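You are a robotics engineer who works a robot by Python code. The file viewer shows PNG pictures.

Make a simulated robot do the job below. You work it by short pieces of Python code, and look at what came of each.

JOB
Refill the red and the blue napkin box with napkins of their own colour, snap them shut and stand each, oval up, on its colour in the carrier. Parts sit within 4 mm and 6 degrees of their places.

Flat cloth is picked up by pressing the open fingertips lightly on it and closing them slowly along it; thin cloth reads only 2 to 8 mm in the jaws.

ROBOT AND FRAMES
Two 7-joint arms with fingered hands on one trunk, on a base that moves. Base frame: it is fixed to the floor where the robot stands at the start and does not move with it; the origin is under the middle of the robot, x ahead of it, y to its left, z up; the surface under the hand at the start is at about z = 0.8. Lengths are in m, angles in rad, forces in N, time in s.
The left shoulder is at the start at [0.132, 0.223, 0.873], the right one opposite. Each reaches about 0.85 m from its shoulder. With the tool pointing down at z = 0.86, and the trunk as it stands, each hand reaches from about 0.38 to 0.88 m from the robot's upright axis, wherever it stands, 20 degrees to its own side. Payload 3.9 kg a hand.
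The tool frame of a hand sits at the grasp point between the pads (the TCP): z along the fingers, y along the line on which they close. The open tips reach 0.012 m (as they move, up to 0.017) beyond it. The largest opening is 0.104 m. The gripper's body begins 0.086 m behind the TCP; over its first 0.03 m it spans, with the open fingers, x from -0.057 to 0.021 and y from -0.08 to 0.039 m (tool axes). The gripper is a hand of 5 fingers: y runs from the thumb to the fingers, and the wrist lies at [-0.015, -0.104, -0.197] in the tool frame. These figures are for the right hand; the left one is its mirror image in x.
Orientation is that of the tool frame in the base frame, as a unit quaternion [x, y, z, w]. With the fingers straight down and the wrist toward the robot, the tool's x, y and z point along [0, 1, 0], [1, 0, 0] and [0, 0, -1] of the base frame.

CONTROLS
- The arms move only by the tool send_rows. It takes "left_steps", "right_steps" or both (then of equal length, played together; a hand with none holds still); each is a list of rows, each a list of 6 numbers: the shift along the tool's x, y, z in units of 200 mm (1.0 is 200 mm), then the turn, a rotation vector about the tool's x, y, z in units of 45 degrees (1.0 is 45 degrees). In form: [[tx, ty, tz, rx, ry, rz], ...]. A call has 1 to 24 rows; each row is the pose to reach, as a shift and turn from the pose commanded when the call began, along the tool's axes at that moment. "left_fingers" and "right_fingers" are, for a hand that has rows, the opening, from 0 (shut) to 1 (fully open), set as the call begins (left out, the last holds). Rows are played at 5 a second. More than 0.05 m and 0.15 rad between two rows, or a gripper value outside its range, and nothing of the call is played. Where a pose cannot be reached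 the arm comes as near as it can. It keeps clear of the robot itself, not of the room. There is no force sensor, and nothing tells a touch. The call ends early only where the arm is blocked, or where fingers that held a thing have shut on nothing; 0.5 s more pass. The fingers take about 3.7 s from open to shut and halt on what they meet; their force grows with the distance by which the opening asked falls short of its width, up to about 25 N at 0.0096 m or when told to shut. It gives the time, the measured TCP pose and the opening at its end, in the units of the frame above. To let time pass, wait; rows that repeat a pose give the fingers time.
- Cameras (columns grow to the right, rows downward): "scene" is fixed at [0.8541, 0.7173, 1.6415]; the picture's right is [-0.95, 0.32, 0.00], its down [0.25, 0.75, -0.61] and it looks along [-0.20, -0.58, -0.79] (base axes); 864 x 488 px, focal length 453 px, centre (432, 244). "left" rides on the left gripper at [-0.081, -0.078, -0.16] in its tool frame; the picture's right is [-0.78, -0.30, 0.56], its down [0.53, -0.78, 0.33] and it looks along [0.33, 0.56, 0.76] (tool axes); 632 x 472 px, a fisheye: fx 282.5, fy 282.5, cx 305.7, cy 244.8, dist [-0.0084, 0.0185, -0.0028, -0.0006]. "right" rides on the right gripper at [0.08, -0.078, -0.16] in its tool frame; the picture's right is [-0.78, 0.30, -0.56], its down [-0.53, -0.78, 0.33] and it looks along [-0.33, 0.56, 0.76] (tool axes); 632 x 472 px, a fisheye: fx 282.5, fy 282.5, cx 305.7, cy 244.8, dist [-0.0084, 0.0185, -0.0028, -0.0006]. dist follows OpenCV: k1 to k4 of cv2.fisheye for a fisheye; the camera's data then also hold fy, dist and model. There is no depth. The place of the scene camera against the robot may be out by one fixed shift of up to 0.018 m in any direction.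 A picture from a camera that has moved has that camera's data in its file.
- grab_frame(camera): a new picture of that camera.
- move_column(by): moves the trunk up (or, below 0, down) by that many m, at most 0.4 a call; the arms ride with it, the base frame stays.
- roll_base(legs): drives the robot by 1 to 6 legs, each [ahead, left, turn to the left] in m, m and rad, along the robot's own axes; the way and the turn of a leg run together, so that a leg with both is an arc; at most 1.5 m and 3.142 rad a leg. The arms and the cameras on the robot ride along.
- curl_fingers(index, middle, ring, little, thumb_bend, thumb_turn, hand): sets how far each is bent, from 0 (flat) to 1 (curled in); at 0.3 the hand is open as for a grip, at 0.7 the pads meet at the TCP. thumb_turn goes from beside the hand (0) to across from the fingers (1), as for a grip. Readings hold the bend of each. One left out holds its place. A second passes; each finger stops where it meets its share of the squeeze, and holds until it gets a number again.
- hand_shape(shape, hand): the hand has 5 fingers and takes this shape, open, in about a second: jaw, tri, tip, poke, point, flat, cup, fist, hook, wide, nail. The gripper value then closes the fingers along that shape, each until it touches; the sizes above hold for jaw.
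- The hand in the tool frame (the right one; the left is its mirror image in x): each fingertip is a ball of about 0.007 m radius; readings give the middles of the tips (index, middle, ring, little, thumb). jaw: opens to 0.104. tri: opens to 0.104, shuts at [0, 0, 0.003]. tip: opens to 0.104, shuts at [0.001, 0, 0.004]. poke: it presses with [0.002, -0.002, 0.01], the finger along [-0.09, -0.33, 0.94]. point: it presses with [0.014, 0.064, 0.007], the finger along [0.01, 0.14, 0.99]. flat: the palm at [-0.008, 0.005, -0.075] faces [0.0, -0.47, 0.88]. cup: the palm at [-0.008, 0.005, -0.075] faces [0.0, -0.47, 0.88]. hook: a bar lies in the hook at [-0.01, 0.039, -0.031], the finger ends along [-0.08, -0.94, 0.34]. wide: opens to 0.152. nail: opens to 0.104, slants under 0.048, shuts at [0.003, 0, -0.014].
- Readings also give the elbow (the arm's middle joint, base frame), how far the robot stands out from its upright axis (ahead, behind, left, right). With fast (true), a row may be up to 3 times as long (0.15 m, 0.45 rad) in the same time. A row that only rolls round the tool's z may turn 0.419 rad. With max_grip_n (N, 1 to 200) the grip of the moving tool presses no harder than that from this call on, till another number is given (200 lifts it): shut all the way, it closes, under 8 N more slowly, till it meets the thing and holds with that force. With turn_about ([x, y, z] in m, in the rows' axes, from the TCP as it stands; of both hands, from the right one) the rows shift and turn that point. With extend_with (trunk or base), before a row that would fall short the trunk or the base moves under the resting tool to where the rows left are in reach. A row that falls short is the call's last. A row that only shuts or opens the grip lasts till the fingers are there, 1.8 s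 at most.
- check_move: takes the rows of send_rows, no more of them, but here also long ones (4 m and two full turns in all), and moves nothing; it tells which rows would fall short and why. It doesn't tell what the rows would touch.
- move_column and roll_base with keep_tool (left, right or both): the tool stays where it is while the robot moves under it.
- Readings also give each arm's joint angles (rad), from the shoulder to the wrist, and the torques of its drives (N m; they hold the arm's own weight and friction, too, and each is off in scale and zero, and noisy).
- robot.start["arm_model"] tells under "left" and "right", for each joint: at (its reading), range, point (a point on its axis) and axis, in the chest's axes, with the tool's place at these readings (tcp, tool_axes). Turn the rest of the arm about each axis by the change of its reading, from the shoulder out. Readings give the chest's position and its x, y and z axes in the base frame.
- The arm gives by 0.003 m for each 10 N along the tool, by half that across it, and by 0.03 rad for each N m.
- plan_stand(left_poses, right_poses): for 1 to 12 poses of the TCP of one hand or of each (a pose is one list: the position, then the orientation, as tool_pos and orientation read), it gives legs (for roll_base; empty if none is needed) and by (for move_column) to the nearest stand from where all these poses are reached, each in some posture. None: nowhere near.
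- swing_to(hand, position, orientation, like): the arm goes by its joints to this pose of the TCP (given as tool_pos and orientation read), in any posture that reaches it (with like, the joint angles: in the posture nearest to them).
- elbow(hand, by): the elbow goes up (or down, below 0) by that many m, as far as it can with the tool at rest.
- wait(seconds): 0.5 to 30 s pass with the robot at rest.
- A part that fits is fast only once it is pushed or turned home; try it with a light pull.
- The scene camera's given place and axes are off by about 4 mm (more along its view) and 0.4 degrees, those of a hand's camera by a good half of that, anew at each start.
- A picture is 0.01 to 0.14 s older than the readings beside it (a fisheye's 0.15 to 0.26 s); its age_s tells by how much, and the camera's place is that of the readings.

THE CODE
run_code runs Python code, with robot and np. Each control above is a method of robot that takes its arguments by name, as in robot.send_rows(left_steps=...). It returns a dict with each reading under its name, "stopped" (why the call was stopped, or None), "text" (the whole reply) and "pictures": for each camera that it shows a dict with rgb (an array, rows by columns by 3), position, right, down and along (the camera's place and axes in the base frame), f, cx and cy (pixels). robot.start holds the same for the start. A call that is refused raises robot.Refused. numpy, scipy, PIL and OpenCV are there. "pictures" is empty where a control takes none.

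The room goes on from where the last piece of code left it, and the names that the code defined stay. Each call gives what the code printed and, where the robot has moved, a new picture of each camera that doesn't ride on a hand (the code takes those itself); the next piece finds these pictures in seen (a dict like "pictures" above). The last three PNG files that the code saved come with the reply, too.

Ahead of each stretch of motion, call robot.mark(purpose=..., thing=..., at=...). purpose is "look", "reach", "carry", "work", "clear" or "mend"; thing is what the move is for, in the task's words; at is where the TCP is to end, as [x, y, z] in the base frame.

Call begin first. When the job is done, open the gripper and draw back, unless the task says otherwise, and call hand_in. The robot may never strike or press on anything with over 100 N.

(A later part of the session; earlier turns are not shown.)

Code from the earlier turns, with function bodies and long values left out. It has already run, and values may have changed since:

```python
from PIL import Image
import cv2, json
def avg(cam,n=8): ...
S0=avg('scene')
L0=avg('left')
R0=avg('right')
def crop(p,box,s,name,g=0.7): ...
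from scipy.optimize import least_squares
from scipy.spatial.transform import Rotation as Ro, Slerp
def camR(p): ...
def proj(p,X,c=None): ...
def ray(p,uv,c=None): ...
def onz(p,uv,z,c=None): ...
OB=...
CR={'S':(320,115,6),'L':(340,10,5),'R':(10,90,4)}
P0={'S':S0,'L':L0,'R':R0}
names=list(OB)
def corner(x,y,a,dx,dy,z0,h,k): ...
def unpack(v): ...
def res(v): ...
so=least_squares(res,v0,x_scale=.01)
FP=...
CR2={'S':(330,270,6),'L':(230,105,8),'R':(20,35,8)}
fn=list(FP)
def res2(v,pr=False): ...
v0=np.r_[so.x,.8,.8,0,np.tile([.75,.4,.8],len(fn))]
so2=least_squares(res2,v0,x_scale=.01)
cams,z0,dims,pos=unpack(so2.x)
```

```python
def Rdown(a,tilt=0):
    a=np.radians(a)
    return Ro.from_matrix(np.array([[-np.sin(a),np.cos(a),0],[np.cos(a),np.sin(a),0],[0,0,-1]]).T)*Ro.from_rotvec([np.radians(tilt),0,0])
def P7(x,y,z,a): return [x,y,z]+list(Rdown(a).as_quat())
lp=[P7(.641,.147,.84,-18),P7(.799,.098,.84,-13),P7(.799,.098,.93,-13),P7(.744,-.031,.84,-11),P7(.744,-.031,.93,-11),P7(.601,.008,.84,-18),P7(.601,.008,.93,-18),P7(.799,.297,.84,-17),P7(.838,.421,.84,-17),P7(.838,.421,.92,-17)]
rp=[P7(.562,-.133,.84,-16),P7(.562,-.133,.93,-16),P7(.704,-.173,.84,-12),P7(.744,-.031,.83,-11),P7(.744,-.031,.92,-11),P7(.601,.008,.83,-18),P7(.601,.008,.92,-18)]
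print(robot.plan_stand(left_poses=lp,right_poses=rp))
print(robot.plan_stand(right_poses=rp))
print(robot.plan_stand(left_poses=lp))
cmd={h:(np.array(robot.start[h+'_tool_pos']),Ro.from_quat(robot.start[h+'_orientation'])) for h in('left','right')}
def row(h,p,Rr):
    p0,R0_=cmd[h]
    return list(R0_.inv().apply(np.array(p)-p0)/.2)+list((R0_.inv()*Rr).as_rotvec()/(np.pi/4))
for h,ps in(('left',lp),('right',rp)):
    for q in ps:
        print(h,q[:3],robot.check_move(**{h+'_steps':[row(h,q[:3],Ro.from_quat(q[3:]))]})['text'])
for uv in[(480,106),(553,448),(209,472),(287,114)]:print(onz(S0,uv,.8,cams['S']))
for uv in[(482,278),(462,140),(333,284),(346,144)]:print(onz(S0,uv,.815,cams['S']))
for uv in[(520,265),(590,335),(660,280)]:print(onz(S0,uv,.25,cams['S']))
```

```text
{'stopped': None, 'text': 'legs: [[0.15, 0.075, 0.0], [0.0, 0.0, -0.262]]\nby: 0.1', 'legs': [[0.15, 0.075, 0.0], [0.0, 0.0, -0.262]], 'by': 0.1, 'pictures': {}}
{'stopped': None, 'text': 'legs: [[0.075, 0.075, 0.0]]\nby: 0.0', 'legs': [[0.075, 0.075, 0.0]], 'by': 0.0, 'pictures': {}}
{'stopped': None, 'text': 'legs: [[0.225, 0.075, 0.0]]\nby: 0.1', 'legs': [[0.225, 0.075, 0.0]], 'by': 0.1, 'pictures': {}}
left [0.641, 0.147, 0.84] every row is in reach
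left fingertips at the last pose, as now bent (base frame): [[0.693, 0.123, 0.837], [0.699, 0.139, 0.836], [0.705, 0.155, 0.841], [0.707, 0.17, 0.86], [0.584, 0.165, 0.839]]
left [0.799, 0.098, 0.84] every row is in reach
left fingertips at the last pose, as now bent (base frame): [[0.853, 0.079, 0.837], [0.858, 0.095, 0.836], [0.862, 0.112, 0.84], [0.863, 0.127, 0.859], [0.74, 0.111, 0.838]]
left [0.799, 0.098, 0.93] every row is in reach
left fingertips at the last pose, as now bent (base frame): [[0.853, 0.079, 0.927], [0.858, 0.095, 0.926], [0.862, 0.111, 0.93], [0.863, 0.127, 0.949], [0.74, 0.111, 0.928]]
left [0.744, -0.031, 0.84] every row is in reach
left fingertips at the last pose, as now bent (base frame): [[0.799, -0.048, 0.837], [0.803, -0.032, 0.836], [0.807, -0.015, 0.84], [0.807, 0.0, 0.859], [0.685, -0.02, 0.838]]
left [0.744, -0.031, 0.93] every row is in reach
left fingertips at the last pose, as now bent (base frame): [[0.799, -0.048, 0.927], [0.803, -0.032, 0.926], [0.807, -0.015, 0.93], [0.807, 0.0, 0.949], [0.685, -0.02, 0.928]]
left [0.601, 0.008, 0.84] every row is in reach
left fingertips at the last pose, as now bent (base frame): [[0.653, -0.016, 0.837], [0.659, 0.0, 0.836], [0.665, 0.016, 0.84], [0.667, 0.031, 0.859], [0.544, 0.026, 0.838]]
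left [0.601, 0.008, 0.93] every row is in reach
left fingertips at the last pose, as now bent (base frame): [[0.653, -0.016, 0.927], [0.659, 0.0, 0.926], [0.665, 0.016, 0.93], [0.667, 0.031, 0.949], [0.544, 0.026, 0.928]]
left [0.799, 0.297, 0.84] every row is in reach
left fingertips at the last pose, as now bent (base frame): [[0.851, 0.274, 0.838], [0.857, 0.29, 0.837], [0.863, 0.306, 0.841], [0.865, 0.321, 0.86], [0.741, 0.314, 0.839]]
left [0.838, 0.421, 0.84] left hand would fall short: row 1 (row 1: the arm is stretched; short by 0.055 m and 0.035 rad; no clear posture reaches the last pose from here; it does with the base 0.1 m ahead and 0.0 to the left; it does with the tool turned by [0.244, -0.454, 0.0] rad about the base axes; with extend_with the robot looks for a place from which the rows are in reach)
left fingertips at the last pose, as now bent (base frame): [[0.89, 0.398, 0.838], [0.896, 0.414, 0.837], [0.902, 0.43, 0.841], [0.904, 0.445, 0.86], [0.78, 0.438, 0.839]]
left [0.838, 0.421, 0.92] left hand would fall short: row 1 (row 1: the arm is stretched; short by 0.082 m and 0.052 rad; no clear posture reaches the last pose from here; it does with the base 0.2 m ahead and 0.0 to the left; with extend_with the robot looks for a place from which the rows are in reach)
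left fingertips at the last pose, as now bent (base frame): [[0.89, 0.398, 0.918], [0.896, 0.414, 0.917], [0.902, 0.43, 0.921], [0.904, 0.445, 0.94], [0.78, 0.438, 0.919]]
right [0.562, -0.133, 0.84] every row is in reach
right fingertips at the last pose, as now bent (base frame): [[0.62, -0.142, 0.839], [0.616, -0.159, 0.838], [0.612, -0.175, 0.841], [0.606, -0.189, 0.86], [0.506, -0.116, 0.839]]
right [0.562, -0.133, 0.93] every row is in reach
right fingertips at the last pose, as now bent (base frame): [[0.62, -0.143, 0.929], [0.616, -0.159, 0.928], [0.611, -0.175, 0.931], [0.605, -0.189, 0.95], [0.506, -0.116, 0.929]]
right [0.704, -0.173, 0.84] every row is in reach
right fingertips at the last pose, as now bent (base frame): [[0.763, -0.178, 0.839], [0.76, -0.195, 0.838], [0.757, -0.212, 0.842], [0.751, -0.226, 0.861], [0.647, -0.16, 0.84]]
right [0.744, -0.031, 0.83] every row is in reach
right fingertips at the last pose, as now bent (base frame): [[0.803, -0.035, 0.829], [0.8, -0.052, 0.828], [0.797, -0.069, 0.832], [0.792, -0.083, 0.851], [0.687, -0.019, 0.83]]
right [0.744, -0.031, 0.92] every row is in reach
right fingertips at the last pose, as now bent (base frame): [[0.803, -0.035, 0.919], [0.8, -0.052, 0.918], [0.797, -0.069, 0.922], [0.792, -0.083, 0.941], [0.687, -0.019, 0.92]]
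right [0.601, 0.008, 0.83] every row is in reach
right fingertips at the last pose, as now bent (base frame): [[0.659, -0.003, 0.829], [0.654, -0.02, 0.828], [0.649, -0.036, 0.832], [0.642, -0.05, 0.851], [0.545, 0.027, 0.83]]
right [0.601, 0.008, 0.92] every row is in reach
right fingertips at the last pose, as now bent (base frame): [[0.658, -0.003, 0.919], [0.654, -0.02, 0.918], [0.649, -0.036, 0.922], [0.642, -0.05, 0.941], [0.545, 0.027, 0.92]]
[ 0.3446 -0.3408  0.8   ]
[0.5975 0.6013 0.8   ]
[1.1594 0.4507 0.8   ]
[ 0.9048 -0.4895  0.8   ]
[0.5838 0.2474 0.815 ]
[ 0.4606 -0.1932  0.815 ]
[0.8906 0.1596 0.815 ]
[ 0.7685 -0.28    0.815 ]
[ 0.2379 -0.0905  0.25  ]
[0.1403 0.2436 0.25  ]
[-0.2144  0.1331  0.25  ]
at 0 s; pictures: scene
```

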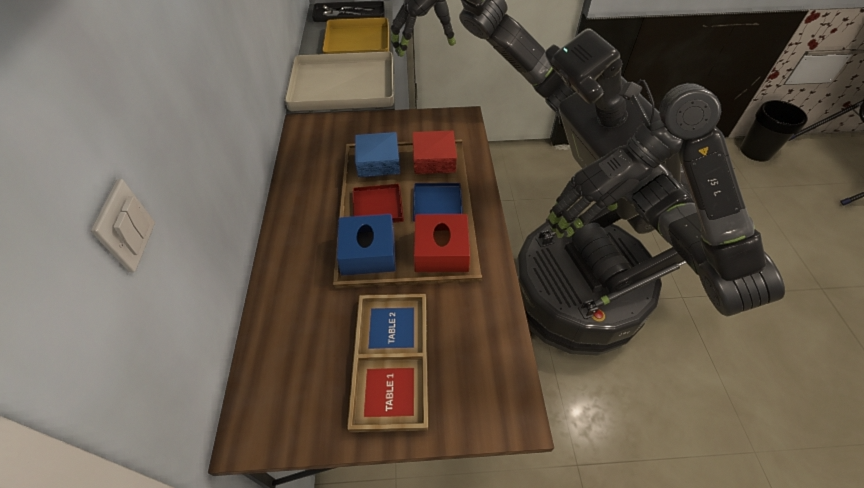

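```python
AM=robot.start['arm_model']
def fk(h,q,full=False):
    m=AM[h];Rm=np.eye(3);t=np.zeros(3);pts=[];axs=[]
    for i in range(7):
        a=np.array(m['axis'][i]);a=a/np.linalg.norm(a);p=np.array(m['point'][i])
        pts.append(Rm@p+t);axs.append(Rm@a)
        Ri=cv2.Rodrigues(a*(q[i]-m['at'][i]))[0]
        t=t+Rm@(p-Ri@p);Rm=Rm@Ri
    out=(Rm@np.array(m['tcp'])+t,Rm@np.array(m['tool_axes']).T)
    return out+(np.array(pts),np.array(axs)) if full else out
cp=np.array(robot.start['chest position']);cA=np.array(robot.start['chest axes']).T
p_,R_=fk('left',robot.start['left_joint angles']);print(cp+cA@p_,cA@R_)
def ik(h,p,Rr,cp,cA,q0=None):
    rg=np.array(AM[h]['range']);pt=cA.T@(np.array(p)-cp);Rt=cA.T@Rr.as_matrix()
    q0=np.clip(AM[h]['at'] if q0 is None else q0,rg[:,0]+.02,rg[:,1]-.02)
    def f(q):
        a,b=fk(h,q); m=np.minimum(q-rg[:,0],rg[:,1]-q)
        return np.r_[(a-pt)*100,cv2.Rodrigues(Rt.T@b)[0].ravel()*30,.1*np.maximum(0,.6-m),.005*(q-q0)]
    s=least_squares(f,q0,bounds=(rg[:,0],rg[:,1]),max_nfev=60)
    return s.x,np.linalg.norm(s.fun[:3])/100,np.minimum(s.x-rg[:,0],rg[:,1]-s.x)
for b in[(0,0,0),(.12,.08,0),(.15,.075,-.262),(.15,.12,-.262)]:
    Rz=Ro.from_euler('z',b[2]).as_matrix();c2=Rz@cp+[b[0],b[1],0];A2=Rz@cA
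    print(b)
    for h,ps in(('left',lp),('right',rp)):
        for q in ps:
            x,e,m=ik(h,q[:3],Ro.from_quat(q[3:]),c2,A2)
            print(' ',h,q[:3],np.round(x,2),round(e,3),round(m.min(),2),m.argmin(),np.round(c2+A2@fk(h,x,True)[2][3],2))
```

```text
[0.4361 0.3132 1.0408] [[-0.0019  1.      0.0014]
 [ 1.      0.0018 -0.0014]
 [-0.0015  0.0014 -1.    ]]
(0, 0, 0)
  left [0.641, 0.147, 0.84] [ 2.38  0.74 -1.54  1.7   1.46 -1.3   0.7 ] 0.0 0.59 0 [0.37 0.43 0.96]
  left [0.799, 0.098, 0.84] [ 2.27  0.23 -1.48  0.78  1.42 -1.23  0.36] 0.0 0.63 1 [0.45 0.28 0.95]
  left [0.799, 0.098, 0.93] [ 2.41  0.01 -1.33  0.32  1.4  -1.37  0.1 ] 0.0 0.28 3 [0.43 0.21 1.  ]
  left [0.744, -0.031, 0.84] [ 2.31  0.06 -1.53  0.93  1.35 -1.29  0.72] 0.0 0.46 1 [0.45 0.22 0.97]
  left [0.744, -0.031, 0.93] [ 2.45 -0.07 -1.46  0.62  1.44 -1.4   0.52] 0.0 0.33 1 [0.43 0.18 1.01]
  left [0.601, 0.008, 0.84] [ 2.43  0.42 -1.56  1.72  1.42 -1.34  1.04] 0.0 0.54 0 [0.41 0.34 0.99]
  left [0.601, 0.008, 0.93] [ 2.54  0.37 -1.46  1.53  1.55 -1.47  0.9 ] 0.0 0.43 0 [0.4  0.32 1.03]
  left [0.799, 0.297, 0.84] [ 2.22  0.52 -1.33  0.7   1.5  -1.28 -0.12] 0.0 0.66 3 [0.42 0.37 0.94]
  left [0.838, 0.421, 0.84] [ 2.26  0.42 -1.16  0.13  1.46 -1.24 -0.61] 0.029 0.09 3 [0.43 0.34 0.95]
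  left [0.838, 0.421, 0.92] [ 2.37  0.41 -1.13  0.13  1.38 -1.31 -0.57] 0.044 0.09 3 [0.42 0.34 0.99]
  right [0.562, -0.133, 0.84] [ 2.4   0.65 -1.46  1.98 -1.81  1.77 -1.61] 0.0 0.24 5 [ 0.38 -0.41  0.98]
  right [0.562, -0.133, 0.93] [ 2.65  0.6  -1.52  1.79 -1.62  1.77 -1.73] 0.0 0.23 5 [ 0.36 -0.39  1.04]
  right [0.704, -0.173, 0.84] [ 2.37  0.58 -1.58  1.46 -1.87  1.47 -2.06] 0.0 0.53 5 [ 0.4  -0.39  0.97]
  right [0.744, -0.031, 0.83] [ 2.32  0.15 -1.58  1.06 -1.91  1.45 -2.04] 0.0 0.55 1 [ 0.45 -0.25  0.97]
  right [0.744, -0.031, 0.92] [ 2.47  0.05 -1.55  0.81 -1.8   1.52 -2.22] 0.0 0.45 1 [ 0.43 -0.22  1.01]
  right [0.601, 0.008, 0.83] [ 2.53  0.2  -1.7   1.6  -1.72  1.61 -1.46] 0.0 0.39 5 [ 0.42 -0.27  1.03]
  right [0.601, 0.008, 0.92] [ 2.66  0.16 -1.64  1.42 -1.6   1.69 -1.63] 0.0 0.31 0 [ 0.4  -0.26  1.07]
(0.12, 0.08, 0)
  left [0.641, 0.147, 0.84] [ 2.42  0.66 -1.44  2.08  1.44 -1.46  1.15] 0.0 0.43 3 [0.5  0.49 0.98]
  left [0.799, 0.098, 0.84] [ 2.36  0.34 -1.54  1.41  1.37 -1.34  0.89] 0.0 0.61 0 [0.55 0.39 0.98]
  left [0.799, 0.098, 0.93] [ 2.47  0.26 -1.45  1.21  1.46 -1.46  0.75] 0.0 0.5 0 [0.54 0.37 1.01]
  left [0.744, -0.031, 0.84] [ 2.39  0.02 -1.53  1.33  1.33 -1.43  1.15] 0.0 0.42 1 [0.56 0.29 0.99]
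  left [0.744, -0.031, 0.93] [ 2.54 -0.04 -1.48  1.12  1.47 -1.5   1.  ] 0.0 0.36 1 [0.54 0.27 1.04]
  left [0.601, 0.008, 0.84] [ 2.6   0.22 -1.57  1.93  1.5  -1.39  1.46] 0.0 0.37 0 [0.52 0.36 1.05]
  left [0.601, 0.008, 0.93] [ 2.67  0.21 -1.41  1.74  1.63 -1.54  1.28] 0.0 0.3 0 [0.51 0.35 1.07]
  left [0.799, 0.297, 0.84] [ 2.32  0.81 -1.5   1.54  1.49 -1.29  0.47] 0.0 0.65 0 [0.48 0.53 0.95]
  left [0.838, 0.421, 0.84] [ 2.3   0.88 -1.48  1.21  1.6  -1.27  0.05] 0.0 0.67 0 [0.47 0.54 0.94]
  left [0.838, 0.421, 0.92] [ 2.38  0.76 -1.35  1.01  1.56 -1.46 -0.02] 0.0 0.55 5 [0.49 0.52 0.96]
  right [0.562, -0.133, 0.84] [ 2.43  1.   -1.28  2.41 -1.6   1.9  -1.53] 0.0 0.1 3 [ 0.43 -0.41  0.95]
  right [0.562, -0.133, 0.93] [ 2.64  0.92 -1.24  2.18 -1.44  1.99 -1.65] 0.0 0.01 5 [ 0.42 -0.39  1.  ]
  right [0.704, -0.173, 0.84] [ 2.44  0.99 -1.54  1.96 -1.81  1.58 -1.99] 0.0 0.42 5 [ 0.43 -0.41  0.95]
  right [0.744, -0.031, 0.83] [ 2.47  0.56 -1.66  1.76 -1.81  1.53 -1.76] 0.0 0.48 5 [ 0.51 -0.3   1.  ]
  right [0.744, -0.031, 0.92] [ 2.58  0.5  -1.56  1.58 -1.7   1.65 -1.91] 0.0 0.36 5 [ 0.5  -0.28  1.03]
  right [0.601, 0.008, 0.83] [ 2.65  0.48 -1.63  2.15 -1.58  1.7  -1.21] 0.0 0.3 5 [ 0.5  -0.28  1.05]
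  right [0.601, 0.008, 0.92] [ 2.61  0.45 -1.35  1.96 -1.53  1.96 -1.38] 0.0 0.05 5 [ 0.5  -0.27  1.04]
(0.15, 0.075, -0.262)
  left [0.641, 0.147, 0.84] [ 2.5   1.07 -1.38  2.37  1.55 -1.63  1.25] 0.0 0.14 3 [0.56 0.49 0.96]
  left [0.799, 0.098, 0.84] [ 2.41  0.81 -1.55  1.82  1.35 -1.47  1.05] 0.0 0.54 5 [0.61 0.42 0.96]
  left [0.799, 0.098, 0.93] [ 2.53  0.73 -1.45  1.63  1.45 -1.62  0.93] 0.0 0.39 5 [0.61 0.39 1.  ]
  left [0.744, -0.031, 0.84] [ 2.46  0.45 -1.58  1.77  1.35 -1.55  1.38] 0.0 0.46 5 [0.63 0.3  1.  ]
  left [0.744, -0.031, 0.93] [ 2.55  0.39 -1.46  1.58  1.45 -1.68  1.23] 0.0 0.33 5 [0.62 0.29 1.03]
  left [0.601, 0.008, 0.84] [ 2.57  0.54 -1.47  2.24  1.53 -1.63  1.66] 0.0 0.27 3 [0.61 0.34 1.03]
  left [0.601, 0.008, 0.93] [ 2.72  0.52 -1.39  2.03  1.71 -1.71  1.49] 0.0 0.25 0 [0.59 0.34 1.07]
  left [0.799, 0.297, 0.84] [ 2.    1.28 -0.99  1.85  1.4  -1.54  0.49] 0.0 0.47 5 [0.52 0.53 0.88]
  left [0.838, 0.421, 0.84] [ 2.26  1.4  -1.32  1.51  1.53 -1.42  0.08] 0.0 0.59 5 [0.49 0.55 0.9 ]
  left [0.838, 0.421, 0.92] [ 2.43  1.27 -1.27  1.34  1.51 -1.62  0.04] 0.0 0.39 5 [0.52 0.53 0.92]
  right [0.562, -0.133, 0.84] [ 2.58  0.67 -1.47  2.3  -1.59  1.66 -1.5 ] 0.0 0.21 3 [ 0.39 -0.41  1.02]
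  right [0.562, -0.133, 0.93] [ 2.69  0.63 -1.34  2.09 -1.43  1.78 -1.65] 0.0 0.22 5 [ 0.38 -0.4   1.05]
  right [0.704, -0.173, 0.84] [ 2.41  0.61 -1.52  1.85 -1.79  1.5  -1.95] 0.0 0.5 5 [ 0.43 -0.41  0.98]
  right [0.744, -0.031, 0.83] [ 2.49  0.19 -1.65  1.59 -1.74  1.42 -1.78] 0.0 0.48 0 [ 0.49 -0.29  1.02]
  right [0.744, -0.031, 0.92] [ 2.58  0.15 -1.53  1.41 -1.64  1.54 -1.94] 0.0 0.38 0 [ 0.48 -0.27  1.05]
  right [0.601, 0.008, 0.83] [ 2.56  0.15 -1.5   2.   -1.64  1.7  -1.26] 0.0 0.31 5 [ 0.48 -0.28  1.04]
  right [0.601, 0.008, 0.92] [ 2.7   0.16 -1.39  1.82 -1.49  1.77 -1.44] 0.0 0.24 5 [ 0.46 -0.27  1.08]
(0.15, 0.12, -0.262)
  left [0.641, 0.147, 0.84] [ 2.51  0.9  -1.43  2.32  1.52 -1.62  1.37] 0.0 0.19 3 [0.58 0.49 0.98]
  left [0.799, 0.098, 0.84] [ 2.42  0.68 -1.57  1.76  1.34 -1.47  1.12] 0.0 0.53 5 [0.62 0.42 0.98]
  left [0.799, 0.098, 0.93] [ 2.53  0.61 -1.48  1.57  1.45 -1.6   0.99] 0.0 0.41 5 [0.62 0.4  1.01]
  left [0.744, -0.031, 0.84] [ 2.44  0.31 -1.57  1.64  1.34 -1.55  1.39] 0.0 0.45 5 [0.64 0.3  1.  ]
  left [0.744, -0.031, 0.93] [ 2.54  0.26 -1.46  1.45  1.43 -1.67  1.24] 0.0 0.34 5 [0.62 0.29 1.03]
  left [0.601, 0.008, 0.84] [ 2.64  0.39 -1.57  2.13  1.54 -1.55  1.69] 0.0 0.33 0 [0.61 0.34 1.05]
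  left [0.601, 0.008, 0.93] [ 2.69  0.38 -1.38  1.92  1.66 -1.72  1.52] 0.0 0.28 0 [0.6  0.34 1.07]
  left [0.799, 0.297, 0.84] [ 1.97  1.17 -0.96  1.88  1.33 -1.6   0.6 ] 0.0 0.41 5 [0.55 0.55 0.88]
  left [0.838, 0.421, 0.84] [ 2.21  1.35 -1.26  1.6   1.49 -1.42  0.21] 0.0 0.58 5 [0.5  0.58 0.9 ]
  left [0.838, 0.421, 0.92] [ 2.39  1.22 -1.24  1.43  1.49 -1.62  0.16] 0.0 0.39 5 [0.53 0.56 0.93]
  right [0.562, -0.133, 0.84] [ 2.55  0.83 -1.46  2.32 -1.61  1.66 -1.64] 0.0 0.19 3 [ 0.36 -0.4   0.99]
  right [0.562, -0.133, 0.93] [ 2.65  0.76 -1.32  2.1  -1.46  1.8  -1.78] 0.0 0.21 5 [ 0.36 -0.39  1.02]
  right [0.704, -0.173, 0.84] [ 2.32  0.71 -1.42  1.84 -1.83  1.54 -2.08] 0.0 0.47 5 [ 0.41 -0.39  0.95]
  right [0.744, -0.031, 0.83] [ 2.44  0.31 -1.61  1.65 -1.78  1.44 -1.85] 0.0 0.52 0 [ 0.48 -0.28  1.  ]
  right [0.744, -0.031, 0.92] [ 2.54  0.26 -1.49  1.47 -1.69  1.57 -2.  ] 0.0 0.43 0 [ 0.47 -0.27  1.03]
  right [0.601, 0.008, 0.83] [ 2.51  0.3  -1.46  2.09 -1.67  1.73 -1.32] 0.0 0.28 5 [ 0.47 -0.28  1.02]
  right [0.601, 0.008, 0.92] [ 2.71  0.3  -1.43  1.9  -1.48  1.74 -1.5 ] 0.0 0.26 0 [ 0.44 -0.27  1.08]
at 0 s; pictures: none, as the robot has not moved
```

```python
def overlay(p,box,s,name,segs=[],pts=[],c=None,g=.6):
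    a=(255*(p['rgb']/255.)**g).astype(np.uint8)
    im=np.array(Image.fromarray(a).crop(box).resize((int((box[2]-box[0])*s),int((box[3]-box[1])*s)),Image.BICUBIC))
    for A,B in segs:
        uv=(proj(p,np.linspace(A,B,20),c)-box[:2])*s-.5
        cv2.polylines(im,[np.round(uv*16).astype(np.int32)],False,(255,255,0),1,cv2.LINE_AA,4)
    for X in pts:
        uv=(proj(p,X,c)[0]-box[:2])*s-.5
        cv2.circle(im,tuple(int(round(t)) for t in uv),4,(255,0,255),1,cv2.LINE_AA)
    Image.fromarray(im).save(name)
st=robot.start
def tips(h,st): return np.array(st[h+'_tool_pos'])+Ro.from_quat(st[h+'_orientation']).apply(st[h+'_fingertips'])
T=tips('right',st)
overlay(S0,(375,0,475,70),10,'a.png',[(T[4],T[4]+[0,0,.05]),(T[0],T[0]+[0,0,.05])],T,cams['S'])
overlay(R0,(240,160,480,410),4,'r.png',[(T[4],T[4]+[0,0,.05]),(T[0],T[0]+[0,0,.05])],T,cams['R'])
T=tips('left',st)
overlay(S0,(530,140,690,260),7,'l.png',[(T[4],T[4]+[0,0,.05]),(T[0],T[0]+[0,0,.05])],T,cams['S'])
```

```text
at 0 s; pictures: a.png, r.png, l.png
```

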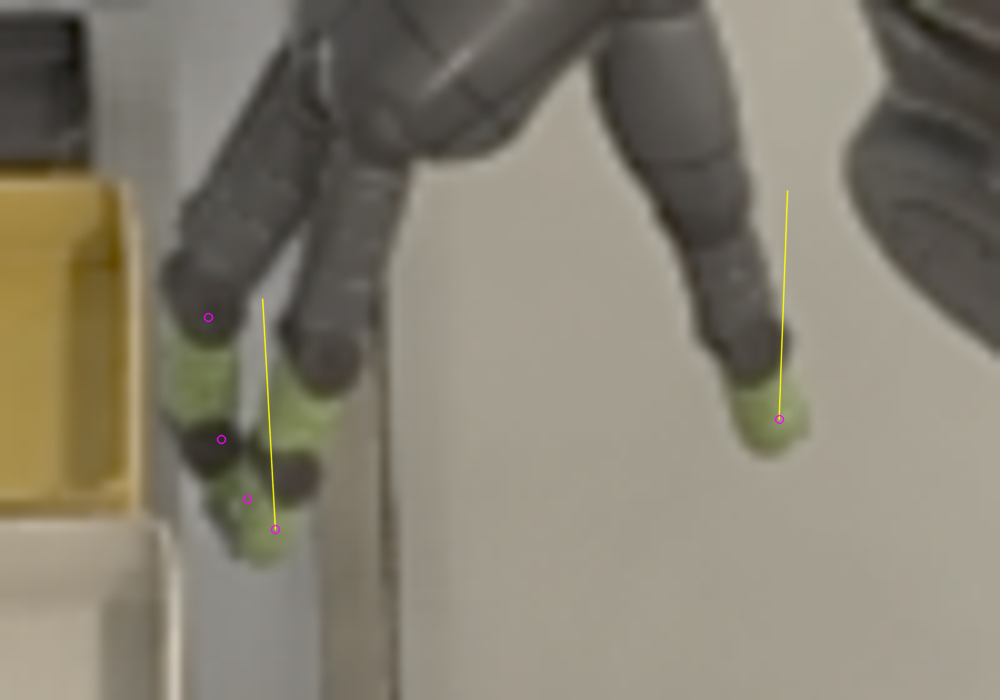

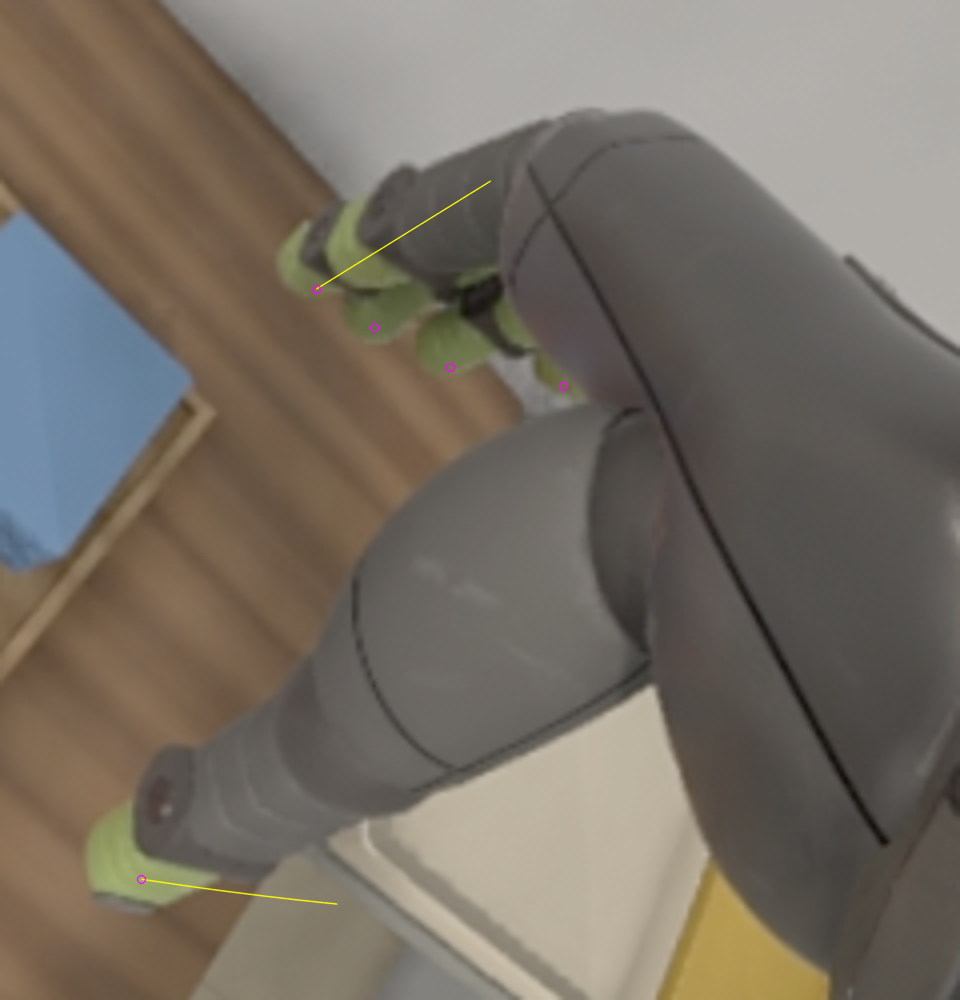

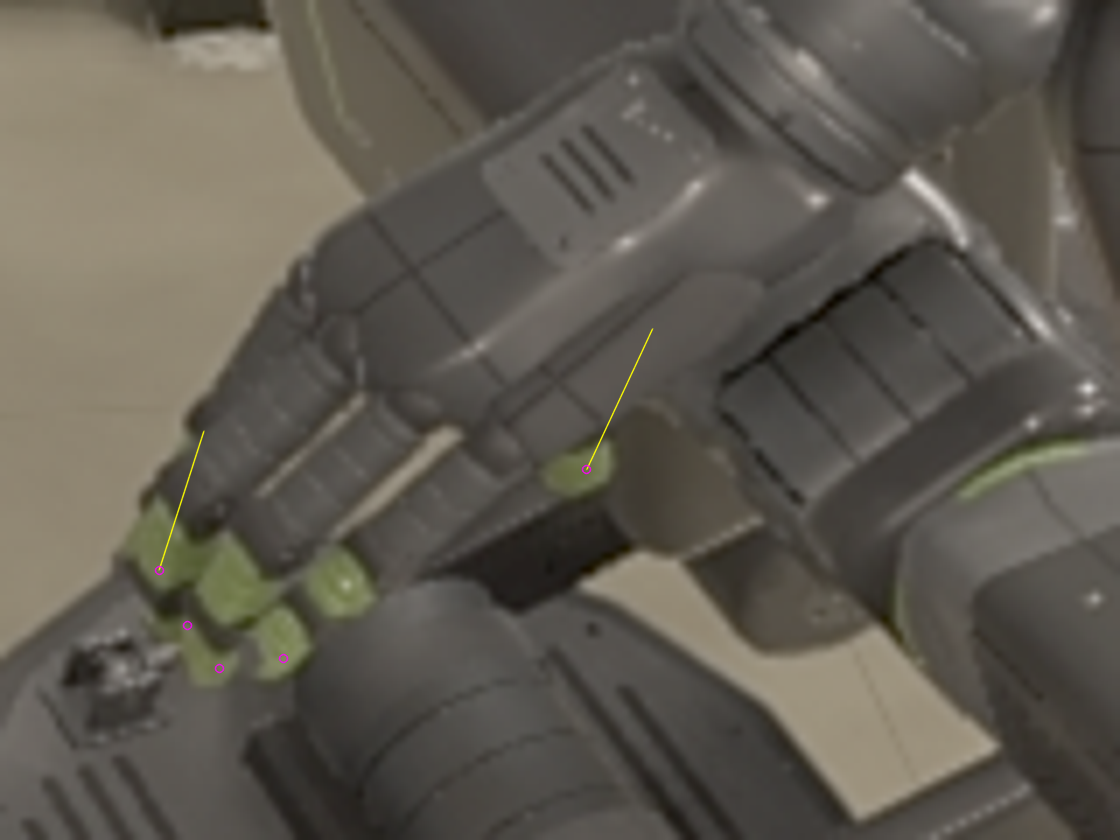

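```python
last={}
def show(r,h):
    Rr=Ro.from_quat(r[h+'_orientation']);M=Rr.as_matrix()
    print(h,'stop',r['stopped'],'t',r['clock'],'pos',r[h+'_tool_pos'],'cmd',cmd[h][0],'yaw %.2f'%np.degrees(np.arctan2(M[1,1],M[0,1])),'roterr',np.degrees((Rr*cmd[h][1].inv()).as_rotvec()).round(2),'w',r[h+'_width'])
    print('  q',r[h+'_joint angles'],'tau',r[h+'_joint torques'],'chest',r['chest position'])
    print('  tips',r[h+'_fingertips'],'bend',r[h+'_bend'])
def path(h,wps,v=.16,blend=.03,nmin=2):
    # wps: list of (pos,Rot); corners rounded; smooth start and stop
    Ps=[cmd[h][0]]+[np.array(w[0],float) for w in wps];Rs=[cmd[h][1]]+[w[1] for w in wps]
    X=np.array([np.r_[p,(Rs[0].inv()*r).as_rotvec()*.33] for p,r in zip(Ps,Rs)])
    pts=[X[0]]
    for i in range(1,len(X)-1):
        a=X[i-1]-X[i];b=X[i+1]-X[i];la,lb=np.linalg.norm(a),np.linalg.norm(b)
        A=X[i]+a/la*min(blend,la*.5);B=X[i]+b/lb*min(blend,lb*.5)
        pts+=[(1-t)**2*A+2*t*(1-t)*X[i]+t*t*B for t in np.linspace(0,1,12)]
    pts=np.array(pts+[X[-1]]);s=np.r_[0,np.cumsum(np.linalg.norm(np.diff(pts,axis=0),axis=1))]
    n=nmin
    while True:
        w=np.minimum(1,np.minimum(np.arange(1,n+1),np.arange(n,0,-1))/3.)
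        if (w/w.sum()*s[-1]).max()<=v*.2:break
        n+=1
    ss=np.cumsum(w)/w.sum()*s[-1]
    Y=np.array([np.interp(ss,s,pts[:,k]) for k in range(6)]).T
    return [(y[:3],Rs[0]*Ro.from_rotvec(y[3:]/.33)) for y in Y]
def play(ps,check=True,**kw):
    n=max(len(v) for v in ps.values())
    rows={h+'_steps':[[float(x) for x in row(h,*q)] for q in v+[v[-1]]*(n-len(v))] for h,v in ps.items()}
    if check:
        t=robot.check_move(**rows)['text']
        if not t.startswith('every row'): print(t);raise RuntimeError('reach')
    r=robot.send_rows(**rows,**kw)
    for h,v in ps.items(): cmd[h]=v[-1];show(r,h)
    if r['stopped']:print(r['text'])
    last.update(r);return r
def go(h,wps,v=.16,blend=.03,f=None,nmin=2,**kw):
    if f is not None:kw[h+'_fingers']=f
    return play({h:path(h,wps,v,blend,nmin)},**kw)
robot.mark(purpose='reach',thing='red napkins',at=[.562,-.133,.863])
r=robot.hand_shape(shape='wide',hand='right');show(r,'right')
r=go('right',[([.562,-.136,.98],Rdown(-13)),([.562,-.133,.915],Rdown(-15.6))],f=.86)
R1=avg('right');S1=avg('scene',3);st1=dict(r)
crop(R1,(0,0,632,472),2,'r.png')
```

```text
right stop None t 0.9 pos [0.5671, -0.1677, 1.1194] cmd [ 0.5672 -0.1681  1.1193] yaw -0.00 roterr [0. 0. 0.] w 0.1478
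  q [2.749, 0.421, -1.147, 1.119, -1.712, 2.012, -2.461] tau [12.85, -1.81, 4.28, -1.23, -0.47, -0.62, -0.03] chest [0.0995, 0.0014, 0.8894]
  tips [[0.0054, 0.0825, -0.0124], [-0.0109, 0.0802, -0.0114], [-0.0281, 0.0792, -0.0142], [-0.0456, 0.0737, -0.0343], [-0.0003, -0.0832, -0.0146]] bend [0.14, 0.18, 0.16, 0.04, 0.0, 1.0]
right stop None t 4.2 pos [0.5618, -0.1323, 0.9163] cmd [ 0.562 -0.133  0.915] yaw -15.69 roterr [ 0.05 -0.25 -0.09] w 0.1303
  q [2.576, 0.614, -1.457, 1.836, -1.674, 1.805, -1.71] tau [13.3, -1.17, 6.62, -3.0, -0.69, -0.01, -0.1] chest [0.0993, 0.0013, 0.8899]
  tips [[0.0066, 0.0716, -0.006], [-0.0105, 0.0731, -0.0045], [-0.0283, 0.0729, -0.0077], [-0.0435, 0.0688, -0.0285], [0.0005, -0.0735, -0.0054]] bend [0.23, 0.23, 0.21, 0.13, 0.0, 1.0]
right 1.7688094404386403
scene 0.5380923735965194
at 4 s; pictures: scene, r.png
```

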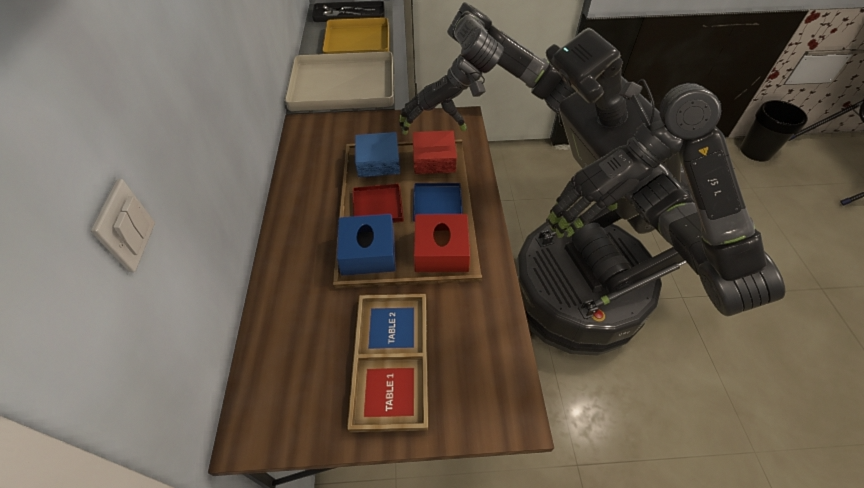

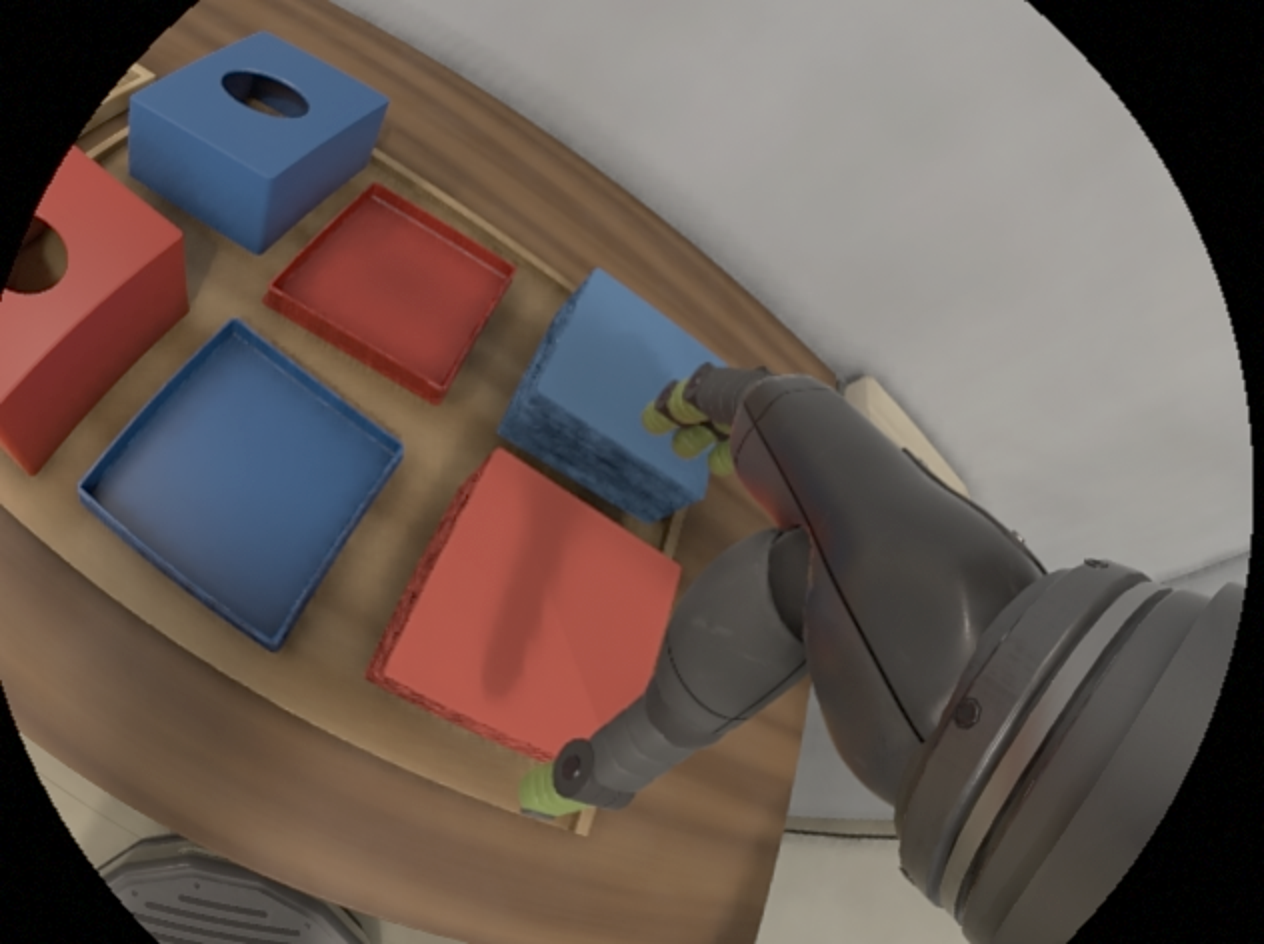

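```python
def boxsegs(x,y,a,dx,dy,z0,h):
    c=lambda k:corner(x,y,a,dx,dy,z0,h,k);ks=['FL','FR','NR','NL'];s=[]
    for i in range(4):
        s+=[(c(ks[i]),c(ks[i-1])),(c('b'+ks[i]),c('b'+ks[i-1])),(c(ks[i]),c('b'+ks[i]))]
    return s
zz={'c':z0,'n':so2.x[46],'b':so2.x[47]}
segs=sum([boxsegs(*pos[n],dims[n[1]][0],dims[n[1]][1],zz[n[1]],dims[n[1]][2]) for n in names],[])
overlay(R1,(0,0,380,420),3,'r.png',segs,[],cams['R'])
crop(R1,(120,80,270,210),8,'a.png',.55);crop(R1,(30,150,210,335),7,'l.png',.55)
```

```text
at 4 s; pictures: r.png, a.png, l.png
```

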